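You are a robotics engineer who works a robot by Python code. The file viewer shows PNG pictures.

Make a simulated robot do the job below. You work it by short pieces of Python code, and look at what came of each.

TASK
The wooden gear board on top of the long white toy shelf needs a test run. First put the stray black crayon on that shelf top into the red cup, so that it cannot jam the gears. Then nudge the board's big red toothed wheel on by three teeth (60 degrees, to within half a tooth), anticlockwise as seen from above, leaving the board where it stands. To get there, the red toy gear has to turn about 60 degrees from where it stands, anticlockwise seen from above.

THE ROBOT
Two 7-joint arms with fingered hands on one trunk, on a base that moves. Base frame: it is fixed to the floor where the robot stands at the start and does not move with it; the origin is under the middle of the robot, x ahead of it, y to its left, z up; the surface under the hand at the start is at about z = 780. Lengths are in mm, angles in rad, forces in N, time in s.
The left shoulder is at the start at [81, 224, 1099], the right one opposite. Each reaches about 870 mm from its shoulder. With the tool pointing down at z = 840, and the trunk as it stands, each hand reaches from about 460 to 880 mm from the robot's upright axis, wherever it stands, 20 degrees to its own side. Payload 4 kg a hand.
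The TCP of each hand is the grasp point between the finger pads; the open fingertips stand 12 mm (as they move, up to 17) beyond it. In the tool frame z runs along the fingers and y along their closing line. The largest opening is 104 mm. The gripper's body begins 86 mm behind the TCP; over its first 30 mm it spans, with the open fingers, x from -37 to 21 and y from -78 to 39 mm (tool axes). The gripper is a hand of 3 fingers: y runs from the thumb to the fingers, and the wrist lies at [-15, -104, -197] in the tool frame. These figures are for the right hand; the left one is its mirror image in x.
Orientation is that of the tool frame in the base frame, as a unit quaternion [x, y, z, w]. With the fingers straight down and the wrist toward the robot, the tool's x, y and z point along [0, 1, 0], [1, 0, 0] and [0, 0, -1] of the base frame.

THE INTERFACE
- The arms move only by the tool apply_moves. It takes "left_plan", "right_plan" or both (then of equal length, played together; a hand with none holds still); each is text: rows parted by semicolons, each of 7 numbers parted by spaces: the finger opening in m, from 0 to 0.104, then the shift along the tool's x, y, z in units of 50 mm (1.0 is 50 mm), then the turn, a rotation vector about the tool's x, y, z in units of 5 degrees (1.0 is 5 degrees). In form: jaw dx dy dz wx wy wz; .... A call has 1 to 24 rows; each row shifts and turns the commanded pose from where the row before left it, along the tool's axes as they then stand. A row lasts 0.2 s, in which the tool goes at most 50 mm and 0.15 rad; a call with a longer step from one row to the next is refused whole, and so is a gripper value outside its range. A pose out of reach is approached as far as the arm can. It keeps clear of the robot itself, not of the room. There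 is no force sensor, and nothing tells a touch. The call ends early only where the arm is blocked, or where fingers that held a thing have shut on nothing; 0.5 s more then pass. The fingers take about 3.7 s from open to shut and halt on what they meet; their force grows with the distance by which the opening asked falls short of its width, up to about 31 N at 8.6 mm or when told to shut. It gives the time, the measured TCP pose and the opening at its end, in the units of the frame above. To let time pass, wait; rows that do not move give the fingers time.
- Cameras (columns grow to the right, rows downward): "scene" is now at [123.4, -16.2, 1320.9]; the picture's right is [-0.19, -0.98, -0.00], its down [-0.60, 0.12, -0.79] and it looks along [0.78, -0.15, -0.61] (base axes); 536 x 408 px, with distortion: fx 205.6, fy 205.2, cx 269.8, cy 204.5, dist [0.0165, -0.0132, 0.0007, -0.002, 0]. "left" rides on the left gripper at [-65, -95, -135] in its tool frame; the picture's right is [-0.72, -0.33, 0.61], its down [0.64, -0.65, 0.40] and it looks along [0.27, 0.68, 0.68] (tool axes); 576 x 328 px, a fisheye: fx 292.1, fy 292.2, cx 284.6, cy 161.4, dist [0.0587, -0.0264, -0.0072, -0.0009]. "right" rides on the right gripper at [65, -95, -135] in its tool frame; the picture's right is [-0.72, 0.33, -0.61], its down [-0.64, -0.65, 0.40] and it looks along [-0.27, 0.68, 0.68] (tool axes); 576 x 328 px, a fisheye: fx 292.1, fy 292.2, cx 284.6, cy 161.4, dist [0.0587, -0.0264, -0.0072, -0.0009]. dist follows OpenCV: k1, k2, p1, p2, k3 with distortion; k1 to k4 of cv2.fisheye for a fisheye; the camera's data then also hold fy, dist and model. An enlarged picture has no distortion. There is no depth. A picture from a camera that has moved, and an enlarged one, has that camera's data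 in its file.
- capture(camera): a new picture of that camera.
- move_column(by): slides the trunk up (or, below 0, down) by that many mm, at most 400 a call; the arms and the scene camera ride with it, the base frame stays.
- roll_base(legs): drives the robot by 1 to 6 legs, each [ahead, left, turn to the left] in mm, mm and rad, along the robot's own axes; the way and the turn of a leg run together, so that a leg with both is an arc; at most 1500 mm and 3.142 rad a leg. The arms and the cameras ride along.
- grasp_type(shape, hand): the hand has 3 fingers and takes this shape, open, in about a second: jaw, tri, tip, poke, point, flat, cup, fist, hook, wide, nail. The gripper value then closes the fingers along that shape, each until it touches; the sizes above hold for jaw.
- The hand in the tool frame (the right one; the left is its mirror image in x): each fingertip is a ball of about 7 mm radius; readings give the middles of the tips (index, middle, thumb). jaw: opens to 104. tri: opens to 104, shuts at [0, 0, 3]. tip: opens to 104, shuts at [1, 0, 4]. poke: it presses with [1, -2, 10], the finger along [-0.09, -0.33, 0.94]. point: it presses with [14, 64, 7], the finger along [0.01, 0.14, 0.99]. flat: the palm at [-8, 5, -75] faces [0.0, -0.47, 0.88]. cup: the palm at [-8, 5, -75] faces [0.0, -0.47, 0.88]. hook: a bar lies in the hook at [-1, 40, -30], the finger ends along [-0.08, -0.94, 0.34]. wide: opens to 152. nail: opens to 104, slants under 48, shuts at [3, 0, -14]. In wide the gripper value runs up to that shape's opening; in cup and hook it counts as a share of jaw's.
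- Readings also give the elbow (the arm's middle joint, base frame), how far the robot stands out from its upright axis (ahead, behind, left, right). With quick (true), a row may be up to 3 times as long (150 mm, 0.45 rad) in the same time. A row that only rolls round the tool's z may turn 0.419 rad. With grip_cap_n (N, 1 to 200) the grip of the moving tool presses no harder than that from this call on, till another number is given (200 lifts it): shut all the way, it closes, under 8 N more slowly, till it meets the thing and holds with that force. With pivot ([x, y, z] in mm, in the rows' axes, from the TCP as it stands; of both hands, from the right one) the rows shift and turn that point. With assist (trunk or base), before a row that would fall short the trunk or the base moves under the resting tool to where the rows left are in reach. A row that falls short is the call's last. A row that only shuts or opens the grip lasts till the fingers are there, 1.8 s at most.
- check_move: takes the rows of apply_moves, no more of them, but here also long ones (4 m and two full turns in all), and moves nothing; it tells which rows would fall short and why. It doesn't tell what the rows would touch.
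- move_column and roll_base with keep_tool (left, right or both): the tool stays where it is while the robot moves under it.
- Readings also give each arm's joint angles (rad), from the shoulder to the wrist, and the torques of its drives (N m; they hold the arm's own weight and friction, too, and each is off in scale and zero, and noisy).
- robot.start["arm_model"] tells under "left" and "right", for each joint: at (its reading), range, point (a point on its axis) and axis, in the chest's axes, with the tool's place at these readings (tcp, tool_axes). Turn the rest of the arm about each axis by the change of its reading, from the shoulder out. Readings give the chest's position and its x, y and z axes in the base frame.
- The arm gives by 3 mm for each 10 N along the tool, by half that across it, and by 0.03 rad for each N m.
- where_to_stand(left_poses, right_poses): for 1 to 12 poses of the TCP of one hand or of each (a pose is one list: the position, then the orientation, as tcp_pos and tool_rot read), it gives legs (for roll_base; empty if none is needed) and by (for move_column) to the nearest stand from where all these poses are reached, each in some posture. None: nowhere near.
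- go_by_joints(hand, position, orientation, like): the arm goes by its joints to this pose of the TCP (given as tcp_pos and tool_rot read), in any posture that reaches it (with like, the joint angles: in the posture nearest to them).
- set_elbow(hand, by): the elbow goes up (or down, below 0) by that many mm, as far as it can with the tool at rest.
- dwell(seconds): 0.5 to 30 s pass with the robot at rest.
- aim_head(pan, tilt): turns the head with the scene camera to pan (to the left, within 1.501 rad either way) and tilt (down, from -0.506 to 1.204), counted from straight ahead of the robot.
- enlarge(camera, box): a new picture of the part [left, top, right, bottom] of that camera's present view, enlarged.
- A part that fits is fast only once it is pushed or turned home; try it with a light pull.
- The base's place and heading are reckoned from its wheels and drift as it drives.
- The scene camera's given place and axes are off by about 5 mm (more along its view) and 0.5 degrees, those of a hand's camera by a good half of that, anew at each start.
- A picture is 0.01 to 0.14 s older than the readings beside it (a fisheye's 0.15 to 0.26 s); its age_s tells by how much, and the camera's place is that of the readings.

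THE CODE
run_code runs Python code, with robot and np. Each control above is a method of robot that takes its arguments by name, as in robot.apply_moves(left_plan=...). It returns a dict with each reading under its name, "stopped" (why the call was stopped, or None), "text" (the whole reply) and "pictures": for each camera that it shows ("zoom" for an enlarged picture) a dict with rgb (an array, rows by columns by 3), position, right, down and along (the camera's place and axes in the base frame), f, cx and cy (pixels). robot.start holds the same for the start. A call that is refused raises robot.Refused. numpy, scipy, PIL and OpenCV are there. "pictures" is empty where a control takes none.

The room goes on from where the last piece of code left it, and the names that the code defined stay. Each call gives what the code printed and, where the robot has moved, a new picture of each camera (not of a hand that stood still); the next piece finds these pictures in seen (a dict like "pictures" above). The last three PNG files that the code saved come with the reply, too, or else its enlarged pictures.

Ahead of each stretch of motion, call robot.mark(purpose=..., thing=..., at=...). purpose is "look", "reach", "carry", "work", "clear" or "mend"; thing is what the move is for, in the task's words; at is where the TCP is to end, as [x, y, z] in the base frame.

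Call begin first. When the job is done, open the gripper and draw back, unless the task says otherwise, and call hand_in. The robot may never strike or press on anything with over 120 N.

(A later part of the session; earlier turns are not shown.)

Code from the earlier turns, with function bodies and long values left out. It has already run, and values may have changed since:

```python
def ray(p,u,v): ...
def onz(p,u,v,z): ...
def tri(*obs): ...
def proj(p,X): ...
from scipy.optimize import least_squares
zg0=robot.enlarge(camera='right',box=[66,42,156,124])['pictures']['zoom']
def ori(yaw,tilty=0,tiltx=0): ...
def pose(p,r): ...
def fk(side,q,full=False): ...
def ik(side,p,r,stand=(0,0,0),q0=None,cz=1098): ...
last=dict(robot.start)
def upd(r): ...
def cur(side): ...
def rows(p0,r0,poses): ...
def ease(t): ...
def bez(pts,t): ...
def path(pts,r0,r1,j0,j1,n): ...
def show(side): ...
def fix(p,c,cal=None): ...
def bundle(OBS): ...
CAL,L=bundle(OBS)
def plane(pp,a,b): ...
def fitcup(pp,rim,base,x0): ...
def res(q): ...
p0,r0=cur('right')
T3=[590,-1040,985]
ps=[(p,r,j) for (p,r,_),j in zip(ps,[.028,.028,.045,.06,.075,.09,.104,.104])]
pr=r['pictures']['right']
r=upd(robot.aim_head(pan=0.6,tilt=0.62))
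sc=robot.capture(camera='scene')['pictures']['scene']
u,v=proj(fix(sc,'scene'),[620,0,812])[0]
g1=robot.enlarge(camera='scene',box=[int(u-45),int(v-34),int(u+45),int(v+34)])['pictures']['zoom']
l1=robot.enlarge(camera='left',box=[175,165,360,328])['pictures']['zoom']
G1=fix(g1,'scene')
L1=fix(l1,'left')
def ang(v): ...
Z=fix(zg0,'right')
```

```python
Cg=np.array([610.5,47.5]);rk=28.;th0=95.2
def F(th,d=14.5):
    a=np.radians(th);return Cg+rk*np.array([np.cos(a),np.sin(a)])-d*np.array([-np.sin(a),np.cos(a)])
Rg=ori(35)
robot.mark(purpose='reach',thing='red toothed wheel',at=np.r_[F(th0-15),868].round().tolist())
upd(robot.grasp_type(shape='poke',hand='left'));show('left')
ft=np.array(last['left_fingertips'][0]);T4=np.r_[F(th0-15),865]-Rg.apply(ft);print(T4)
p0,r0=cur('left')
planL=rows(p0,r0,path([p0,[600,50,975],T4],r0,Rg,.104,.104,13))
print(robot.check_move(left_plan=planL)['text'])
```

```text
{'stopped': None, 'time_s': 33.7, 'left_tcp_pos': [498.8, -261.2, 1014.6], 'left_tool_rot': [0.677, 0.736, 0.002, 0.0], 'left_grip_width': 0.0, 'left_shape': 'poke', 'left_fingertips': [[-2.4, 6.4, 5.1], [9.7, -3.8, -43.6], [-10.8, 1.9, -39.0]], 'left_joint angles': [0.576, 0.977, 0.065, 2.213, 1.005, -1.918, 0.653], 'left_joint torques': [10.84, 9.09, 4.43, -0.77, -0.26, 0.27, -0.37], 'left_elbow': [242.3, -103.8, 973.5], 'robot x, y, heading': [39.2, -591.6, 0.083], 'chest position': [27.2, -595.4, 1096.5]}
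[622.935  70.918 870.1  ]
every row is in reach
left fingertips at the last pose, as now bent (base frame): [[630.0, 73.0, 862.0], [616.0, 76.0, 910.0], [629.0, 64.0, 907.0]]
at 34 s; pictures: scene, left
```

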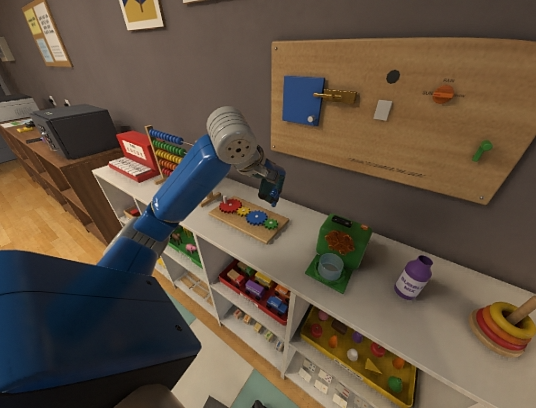

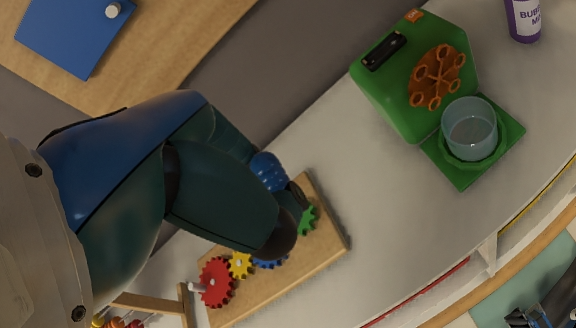

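```python
sp=robot.enlarge(camera='scene',box=[240,165,300,211])['pictures']['zoom']
rr=upd(robot.enlarge(camera='left',box=[215,140,345,270]));lp=rr['pictures']['zoom'];show('left')
p,r=cur('left');tp=p+r.apply(last['left_fingertips']);print(proj(fix(sp,'scene'),tp),proj(fix(lp,'left'),tp))
```

```text
{'stopped': None, 'time_s': 33.7, 'left_tcp_pos': [498.8, -261.2, 1014.6], 'left_tool_rot': [0.677, 0.736, 0.002, 0.0], 'left_grip_width': 0.0, 'left_shape': 'poke', 'left_fingertips': [[-2.4, 6.4, 5.1], [9.7, -3.8, -43.6], [-10.8, 1.9, -39.0]], 'left_joint angles': [0.576, 0.977, 0.065, 2.213, 1.005, -1.918, 0.653], 'left_joint torques': [10.84, 9.09, 4.43, -0.77, -0.26, 0.27, -0.37], 'left_elbow': [242.3, -103.8, 973.5], 'robot x, y, heading': [39.2, -591.6, 0.083], 'chest position': [27.2, -595.4, 1096.5]}
[[301.366 346.737]
 [248.723 207.962]
 [320.795 235.114]] [[356.448 273.111]
 [ 70.093 276.087]
 [203.803 147.98 ]]
at 36 s; pictures: 080_zoom.png, 081_zoom.png
```

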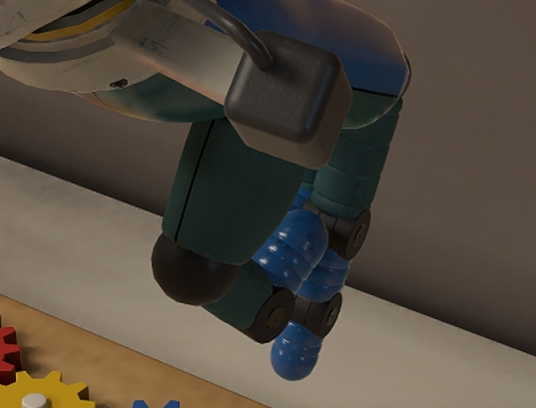

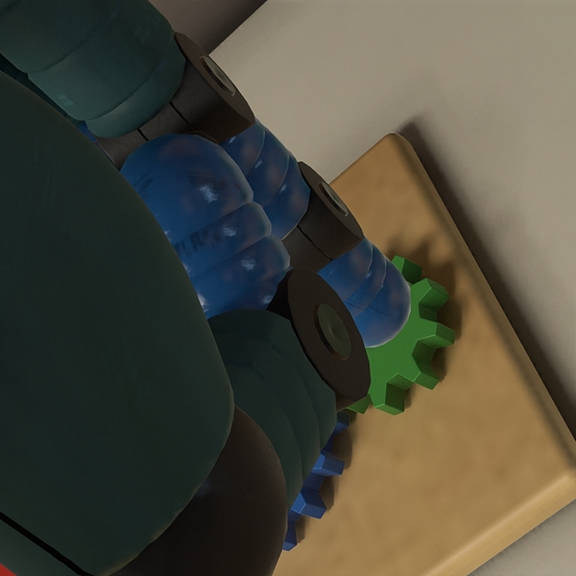

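```python
Sx=fix(sp,'scene');Lx=fix(lp,'left')
for n,a,b in [('tip',(293,358),(367,306)),('thumb IP face',(277,315),(331,331)),('DIP face',(333,313),(333,200)),('PIP face',(359,236),(216,77)),('thumb tip',(303,235),(183,195))]:
    t=tri((Sx,*a),(Lx,*b));print(n,r.inv().apply(t[0]-p).round(1),t[1])
```

```text
tip [-1.1  2.8  7.6] [0.6, 0.6]
thumb IP face [ -9.1 -18.4 -22.8] [0.6, 0.6]
DIP face [-10.3   9.4  -8.2] [0.7, 0.7]
PIP face [-10.4  23.2 -27.6] [0.3, 0.3]
thumb tip [ -6.3  -1.2 -39. ] [0.6, 0.6]
at 36 s; pictures: none, as the robot has not moved
```

```python
r=upd(robot.apply_moves(left_plan=planL)); show('left')
sc=robot.capture(camera='scene')['pictures']['scene']
u,v=proj(fix(sc,'scene'),[612,50,835])[0];print(u,v)
g2=robot.enlarge(camera='scene',box=[int(u-27),int(v-20),int(u+27),int(v+21)])['pictures']['zoom']
l2=robot.enlarge(camera='left',box=[240,100,450,310])['pictures']['zoom']
```

```text
{'stopped': None, 'time_s': 41.0, 'left_tcp_pos': [622.7, 70.9, 870.0], 'left_tool_rot': [0.462, 0.887, 0.003, -0.003], 'left_grip_width': 0.0, 'left_shape': 'poke', 'left_fingertips': [[-2.2, 1.1, 3.8], [8.2, -4.3, -46.7], [-5.8, -2.8, -41.0]], 'left_joint angles': [0.639, 1.033, -0.08, 1.049, 0.731, -1.22, 0.309], 'left_joint torques': [13.57, 13.92, 4.34, 2.53, -0.06, 0.44, -0.27], 'left_elbow': [245.2, -94.3, 993.9], 'robot x, y, heading': [39.2, -591.6, 0.083], 'chest position': [27.5, -594.8, 1097.8], "left joints allow a turn about the tool's z of": [0.873, -1.396]}
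230.0899961730142 199.58531101182996
at 41 s; pictures: scene, left, 084_zoom.png, 085_zoom.png
```

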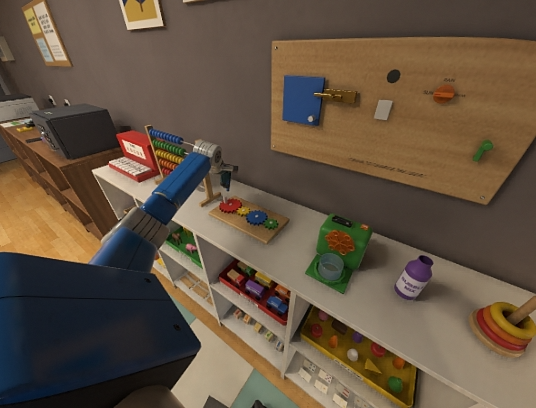

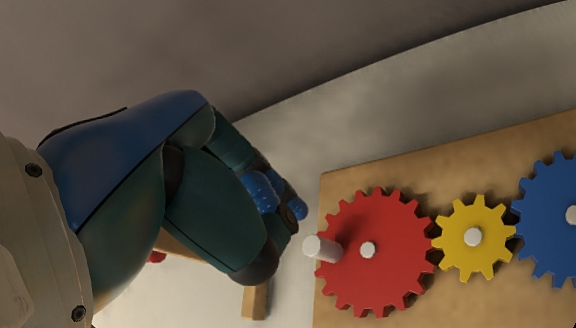

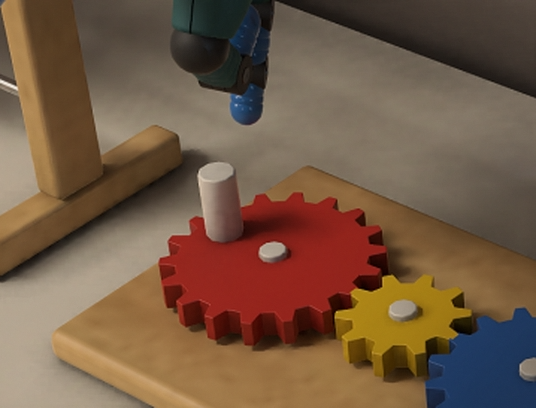

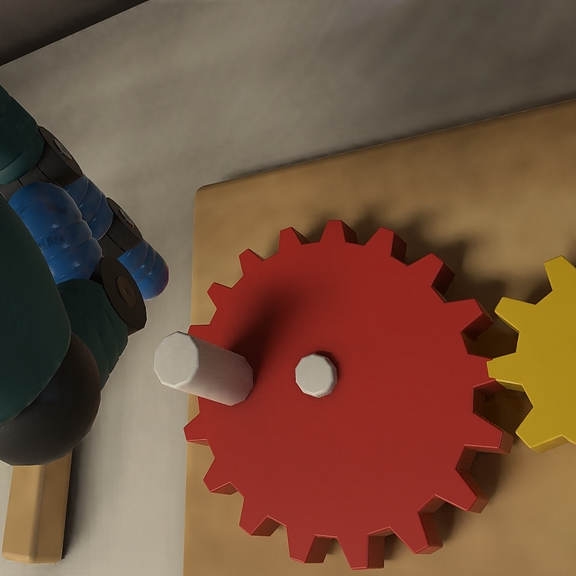

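```python
S3=dict(seen)
Sx=fix(g2,'scene');Lx=fix(l2,'left');p,r=cur('left')
print('tip seen',tri((Sx,246,110),(Lx,142,274)),'read',p+r.apply(last['left_fingertips'][0]))
print('proj',proj(Lx,p+r.apply(last['left_fingertips'][0])),proj(Sx,p+r.apply(last['left_fingertips'][0])))
print('knob',tri((Sx,216.5,171.5),(Lx,176.5,359.5)),onz(Lx,176.5,359.5,841.7))
print('hub',tri((Sx,272.5,249.5),(Lx,314,375)),onz(Lx,314,375,812))
print('knob foot',onz(Lx,232,379,809.5))
Lf=fix(S3['left'],'left');print('hubs',onz(Lf,367,250,812),onz(Lf,473,237,812), ang(onz(Lf,367,250,812)-onz(Lf,473,237,812)))
teeth=[(211,287),(245,251),(286,229),(335,220),(385,229),(434,257),(471,305),(488,370),(478,435+0),(411,551),(357,569),(302,561),(248,532),(208,489),(185,435)]
T=np.array([onz(Lx,u,v,809.5)[:2] for u,v in teeth[:6]+teeth[10:]])
s=least_squares(lambda q:np.hypot(*(T-q[:2]).T)-q[2],[610,47,48]);print(s.x,s.fun.round(1),[round(ang(t-s.x[:2]),1) for t in T])
```

```text
tip seen (array([625. ,  71.4, 867.3]), [1.3, 1.3]) read [624.853  69.759 866.185]
proj [[145.281 277.724]] [[251.499 114.663]]
knob (array([607.7,  74.4, 843.5]), [1.3, 1.3]) [608.676  74.334 841.7  ]
hub (array([609.9,  46.7, 814.5]), [0.9, 0.9]) [610.865  47.119 812.   ]
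knob foot [609.024  75.028 809.5  ]
hubs [610.88   47.487 812.   ] [616.161 -24.694 812.   ] 94.1849911829672
[610.988  47.28   47.477] [-0.2  0.   0.   0.3  0.  -0.3  0.2 -0.1 -0.2  0.1  0. ] [np.float64(53.9), np.float64(33.3), np.float64(14.0), np.float64(-5.9), np.float64(-25.1), np.float64(-44.9), np.float64(-166.3), np.float64(176.1), np.float64(155.8), np.float64(135.5), np.float64(114.5)]
at 41 s; pictures: none, as the robot has not moved
```

```python
Cg=np.array([610.6,46.6]);rk=27.8;th0=94.4
ft=np.array(last['left_fingertips'][0]);off=Rg.apply(ft)
def TP(th,z): return np.r_[F(th),z]-off
ps=[TP(th0-15,856),TP(th0-14,843),TP(th0-12,835),TP(th0-7,833)]+[TP(th0+a,833) for a in (0,7,15,23,31,39,46,52,56,58.5,60)]
robot.mark(purpose='work',thing='red toothed wheel',at=ps[-1].round().tolist())
p0,r0=cur('left')
r=upd(robot.apply_moves(left_plan=rows(p0,r0,[(p,Rg,.104) for p in ps]))); show('left');print(ps[-1])
g3=robot.enlarge(camera='scene',box=[203,179,257,220])['pictures']['zoom']
l3=robot.enlarge(camera='left',box=[220,60,460,300])['pictures']['zoom']
```

```text
{'stopped': None, 'time_s': 45.5, 'left_tcp_pos': [591.1, 71.7, 833.6], 'left_tool_rot': [0.461, 0.887, -0.003, 0.001], 'left_grip_width': 0.0, 'left_shape': 'poke', 'left_fingertips': [[-2.4, 0.1, 2.7], [8.2, -4.3, -46.7], [-5.8, -2.8, -41.0]], 'left_joint angles': [0.478, 1.042, -0.021, 1.152, 0.759, -1.183, 0.333], 'left_joint torques': [13.03, 14.37, 4.75, 1.73, -0.06, 0.53, -0.33], 'left_elbow': [213.4, -89.6, 974.1], 'robot x, y, heading': [39.2, -591.6, 0.083], 'chest position': [27.4, -594.7, 1097.8], "left joints allow a turn about the tool's z of": [1.047, -1.571]}
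[589.631  72.86  836.8  ]
at 46 s; pictures: scene, left, 088_zoom.png, 089_zoom.png
```

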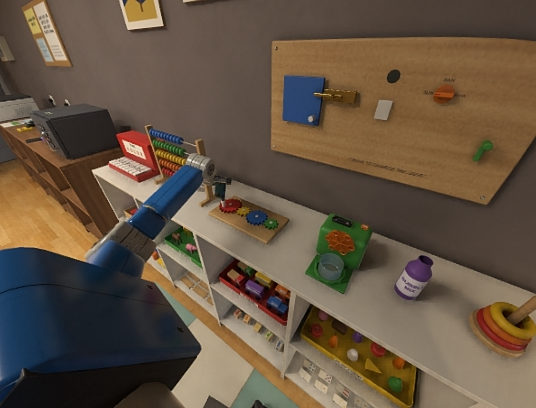

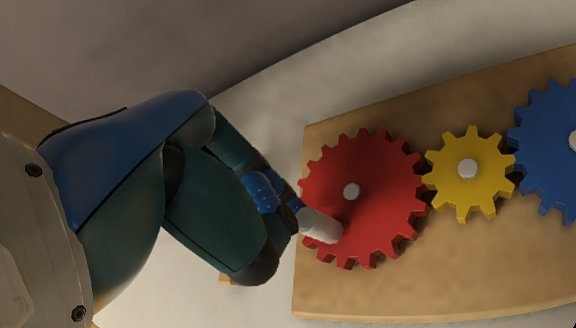

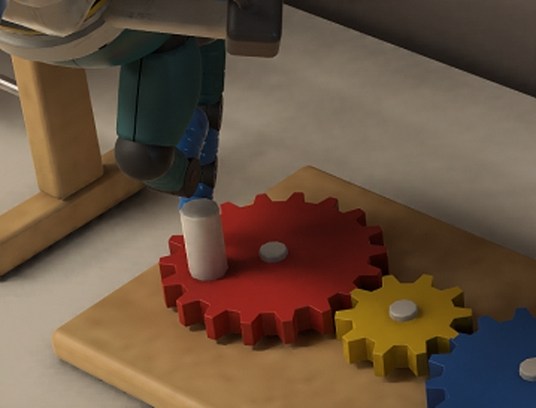

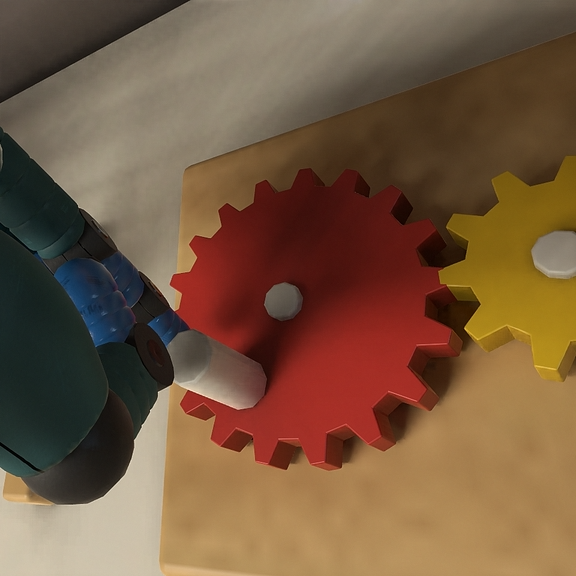

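```python
Sx=fix(g3,'scene');Lx=fix(l3,'left')
k=tri((Sx,200,208),(Lx,186,356));h=tri((Sx,273,249),(Lx,281,300));print(k,h,ang(k[0]-h[0]))
print(ang(onz(Lx,245,388,809.5)-onz(Lx,281,300,812)),ang(onz(Sx,200,208,841.7)-onz(Sx,273,249,812)),'before',ang(onz(fix(g2,'scene'),216.5,171.5,841.7)-onz(fix(g2,'scene'),272.5,249.5,812)))
T=np.array([onz(Lx,u,v,809.5)[:2] for u,v in [(172,279),(192,239),(222,207),(261,181),(305,168),(349,169),(391,188),(263,462),(318,463),(215,441),(370,442)]])
s=least_squares(lambda q:np.hypot(*(T-q[:2]).T)-q[2],[610,47,48]);print(s.x,s.fun.round(1),[round(float(ang(t-s.x[:2])%20),1) for t in T])
```

```text
(array([583.5,  58. , 844.7]), [0.4, 0.4]) (array([608. ,  45.5, 816.5]), [0.0, 0.0]) 152.969139740157
155.89997979180075 155.71129208425612 before 95.12201877877908
[609.833  47.691  47.672] [-0.3  0.2 -0.1  0.3  0.3  0.2 -0.7 -0.   0.3 -0.2  0.1] [13.9, 13.8, 14.2, 13.7, 13.8, 15.0, 15.3, 14.6, 14.3, 13.8, 12.5]
at 46 s; pictures: none, as the robot has not moved
```

```python
p0,r0=cur('left');T5=[520,-60,980]
robot.mark(purpose='clear',thing='red toothed wheel',at=T5)
a=p0+[1.5,3.2,2];b=p0+[3,6,16];c=p0+[3,6,40]
ps=[(a,r0,.104),(b,r0,.104),(c,r0,.104)]+path([c,c+[-5,-10,80],T5],r0,r0,.104,.104,6)
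r=upd(robot.apply_moves(left_plan=rows(p0,r0,ps)))
upd(robot.grasp_type(shape='jaw',hand='left'));show('left')
```

```text
{'stopped': None, 'time_s': 49.1, 'left_tcp_pos': [518.6, -57.2, 980.6], 'left_tool_rot': [0.461, 0.887, -0.002, 0.0], 'left_grip_width': 97.3, 'left_shape': 'jaw', 'left_fingertips': [[-4.8, 53.9, 3.7], [10.8, 56.0, 5.1], [-0.6, -57.6, 2.1]], 'left_joint angles': [0.335, 1.22, 0.159, 1.841, 0.887, -1.665, 0.714], 'left_joint torques': [10.19, 13.31, 5.7, 0.19, -0.31, 0.41, -0.32], 'left_elbow': [162.3, -61.8, 1005.9], 'robot x, y, heading': [39.2, -591.6, 0.083], 'chest position': [27.3, -594.9, 1099.5], "left joints allow a turn about the tool's z of": [2.269, -2.618]}
at 49 s; pictures: scene, left
```

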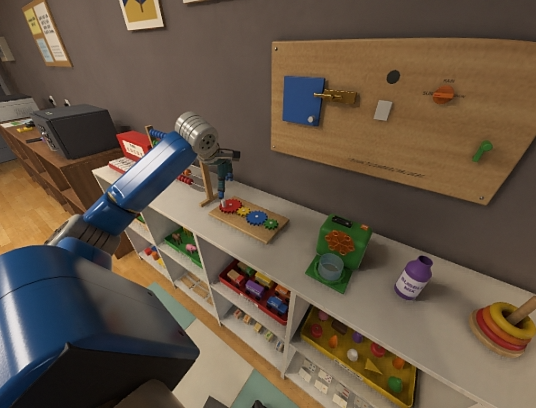

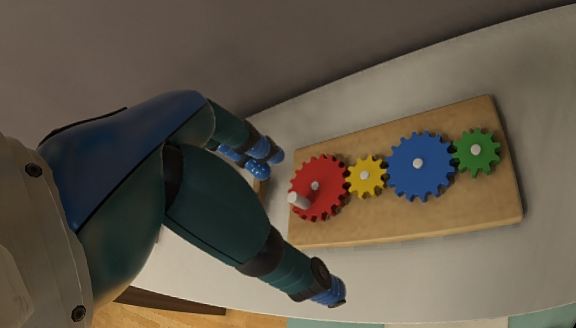

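```python
g4=robot.enlarge(camera='scene',box=[203,179,257,220])['pictures']['zoom']
l4=robot.enlarge(camera='left',box=[275,130,390,245])['pictures']['zoom']
r4=robot.enlarge(camera='right',box=[75,180,205,310])['pictures']['zoom']
Lx=fix(l4,'left');hub=np.array([610.8,47.2,812])
print(proj(Lx,[hub]+[[610.8+27.8*np.cos(np.radians(a)),47.2+27.8*np.sin(np.radians(a)),841.7] for a in (144.4,154.4,164.4)]))
```

```text
[[185.613 265.372]
 [ 67.021 312.078]
 [ 78.155 319.585]
 [ 90.977 324.377]]
at 52 s; pictures: 094_zoom.png, 095_zoom.png, 096_zoom.png
```

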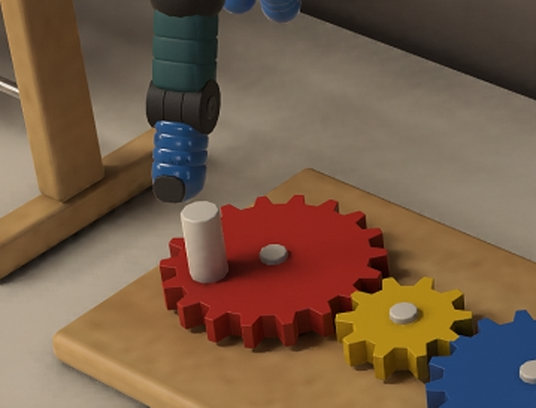

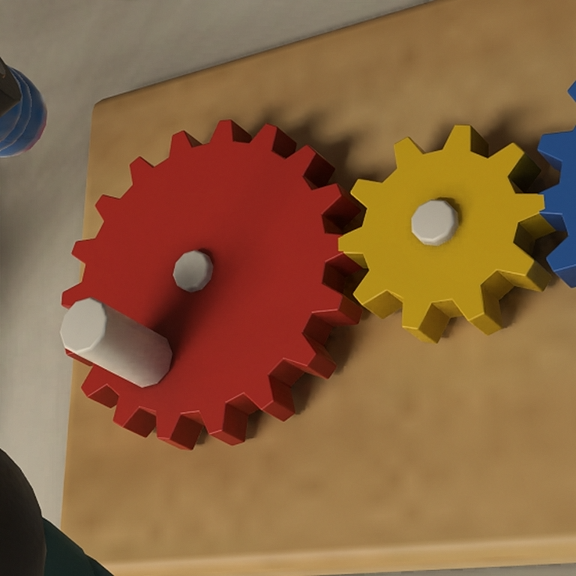

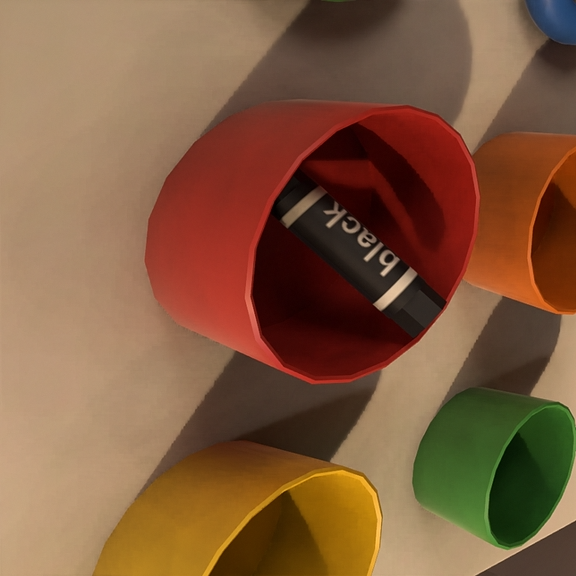

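Request:
hand_in()

```text
Handed in.
```

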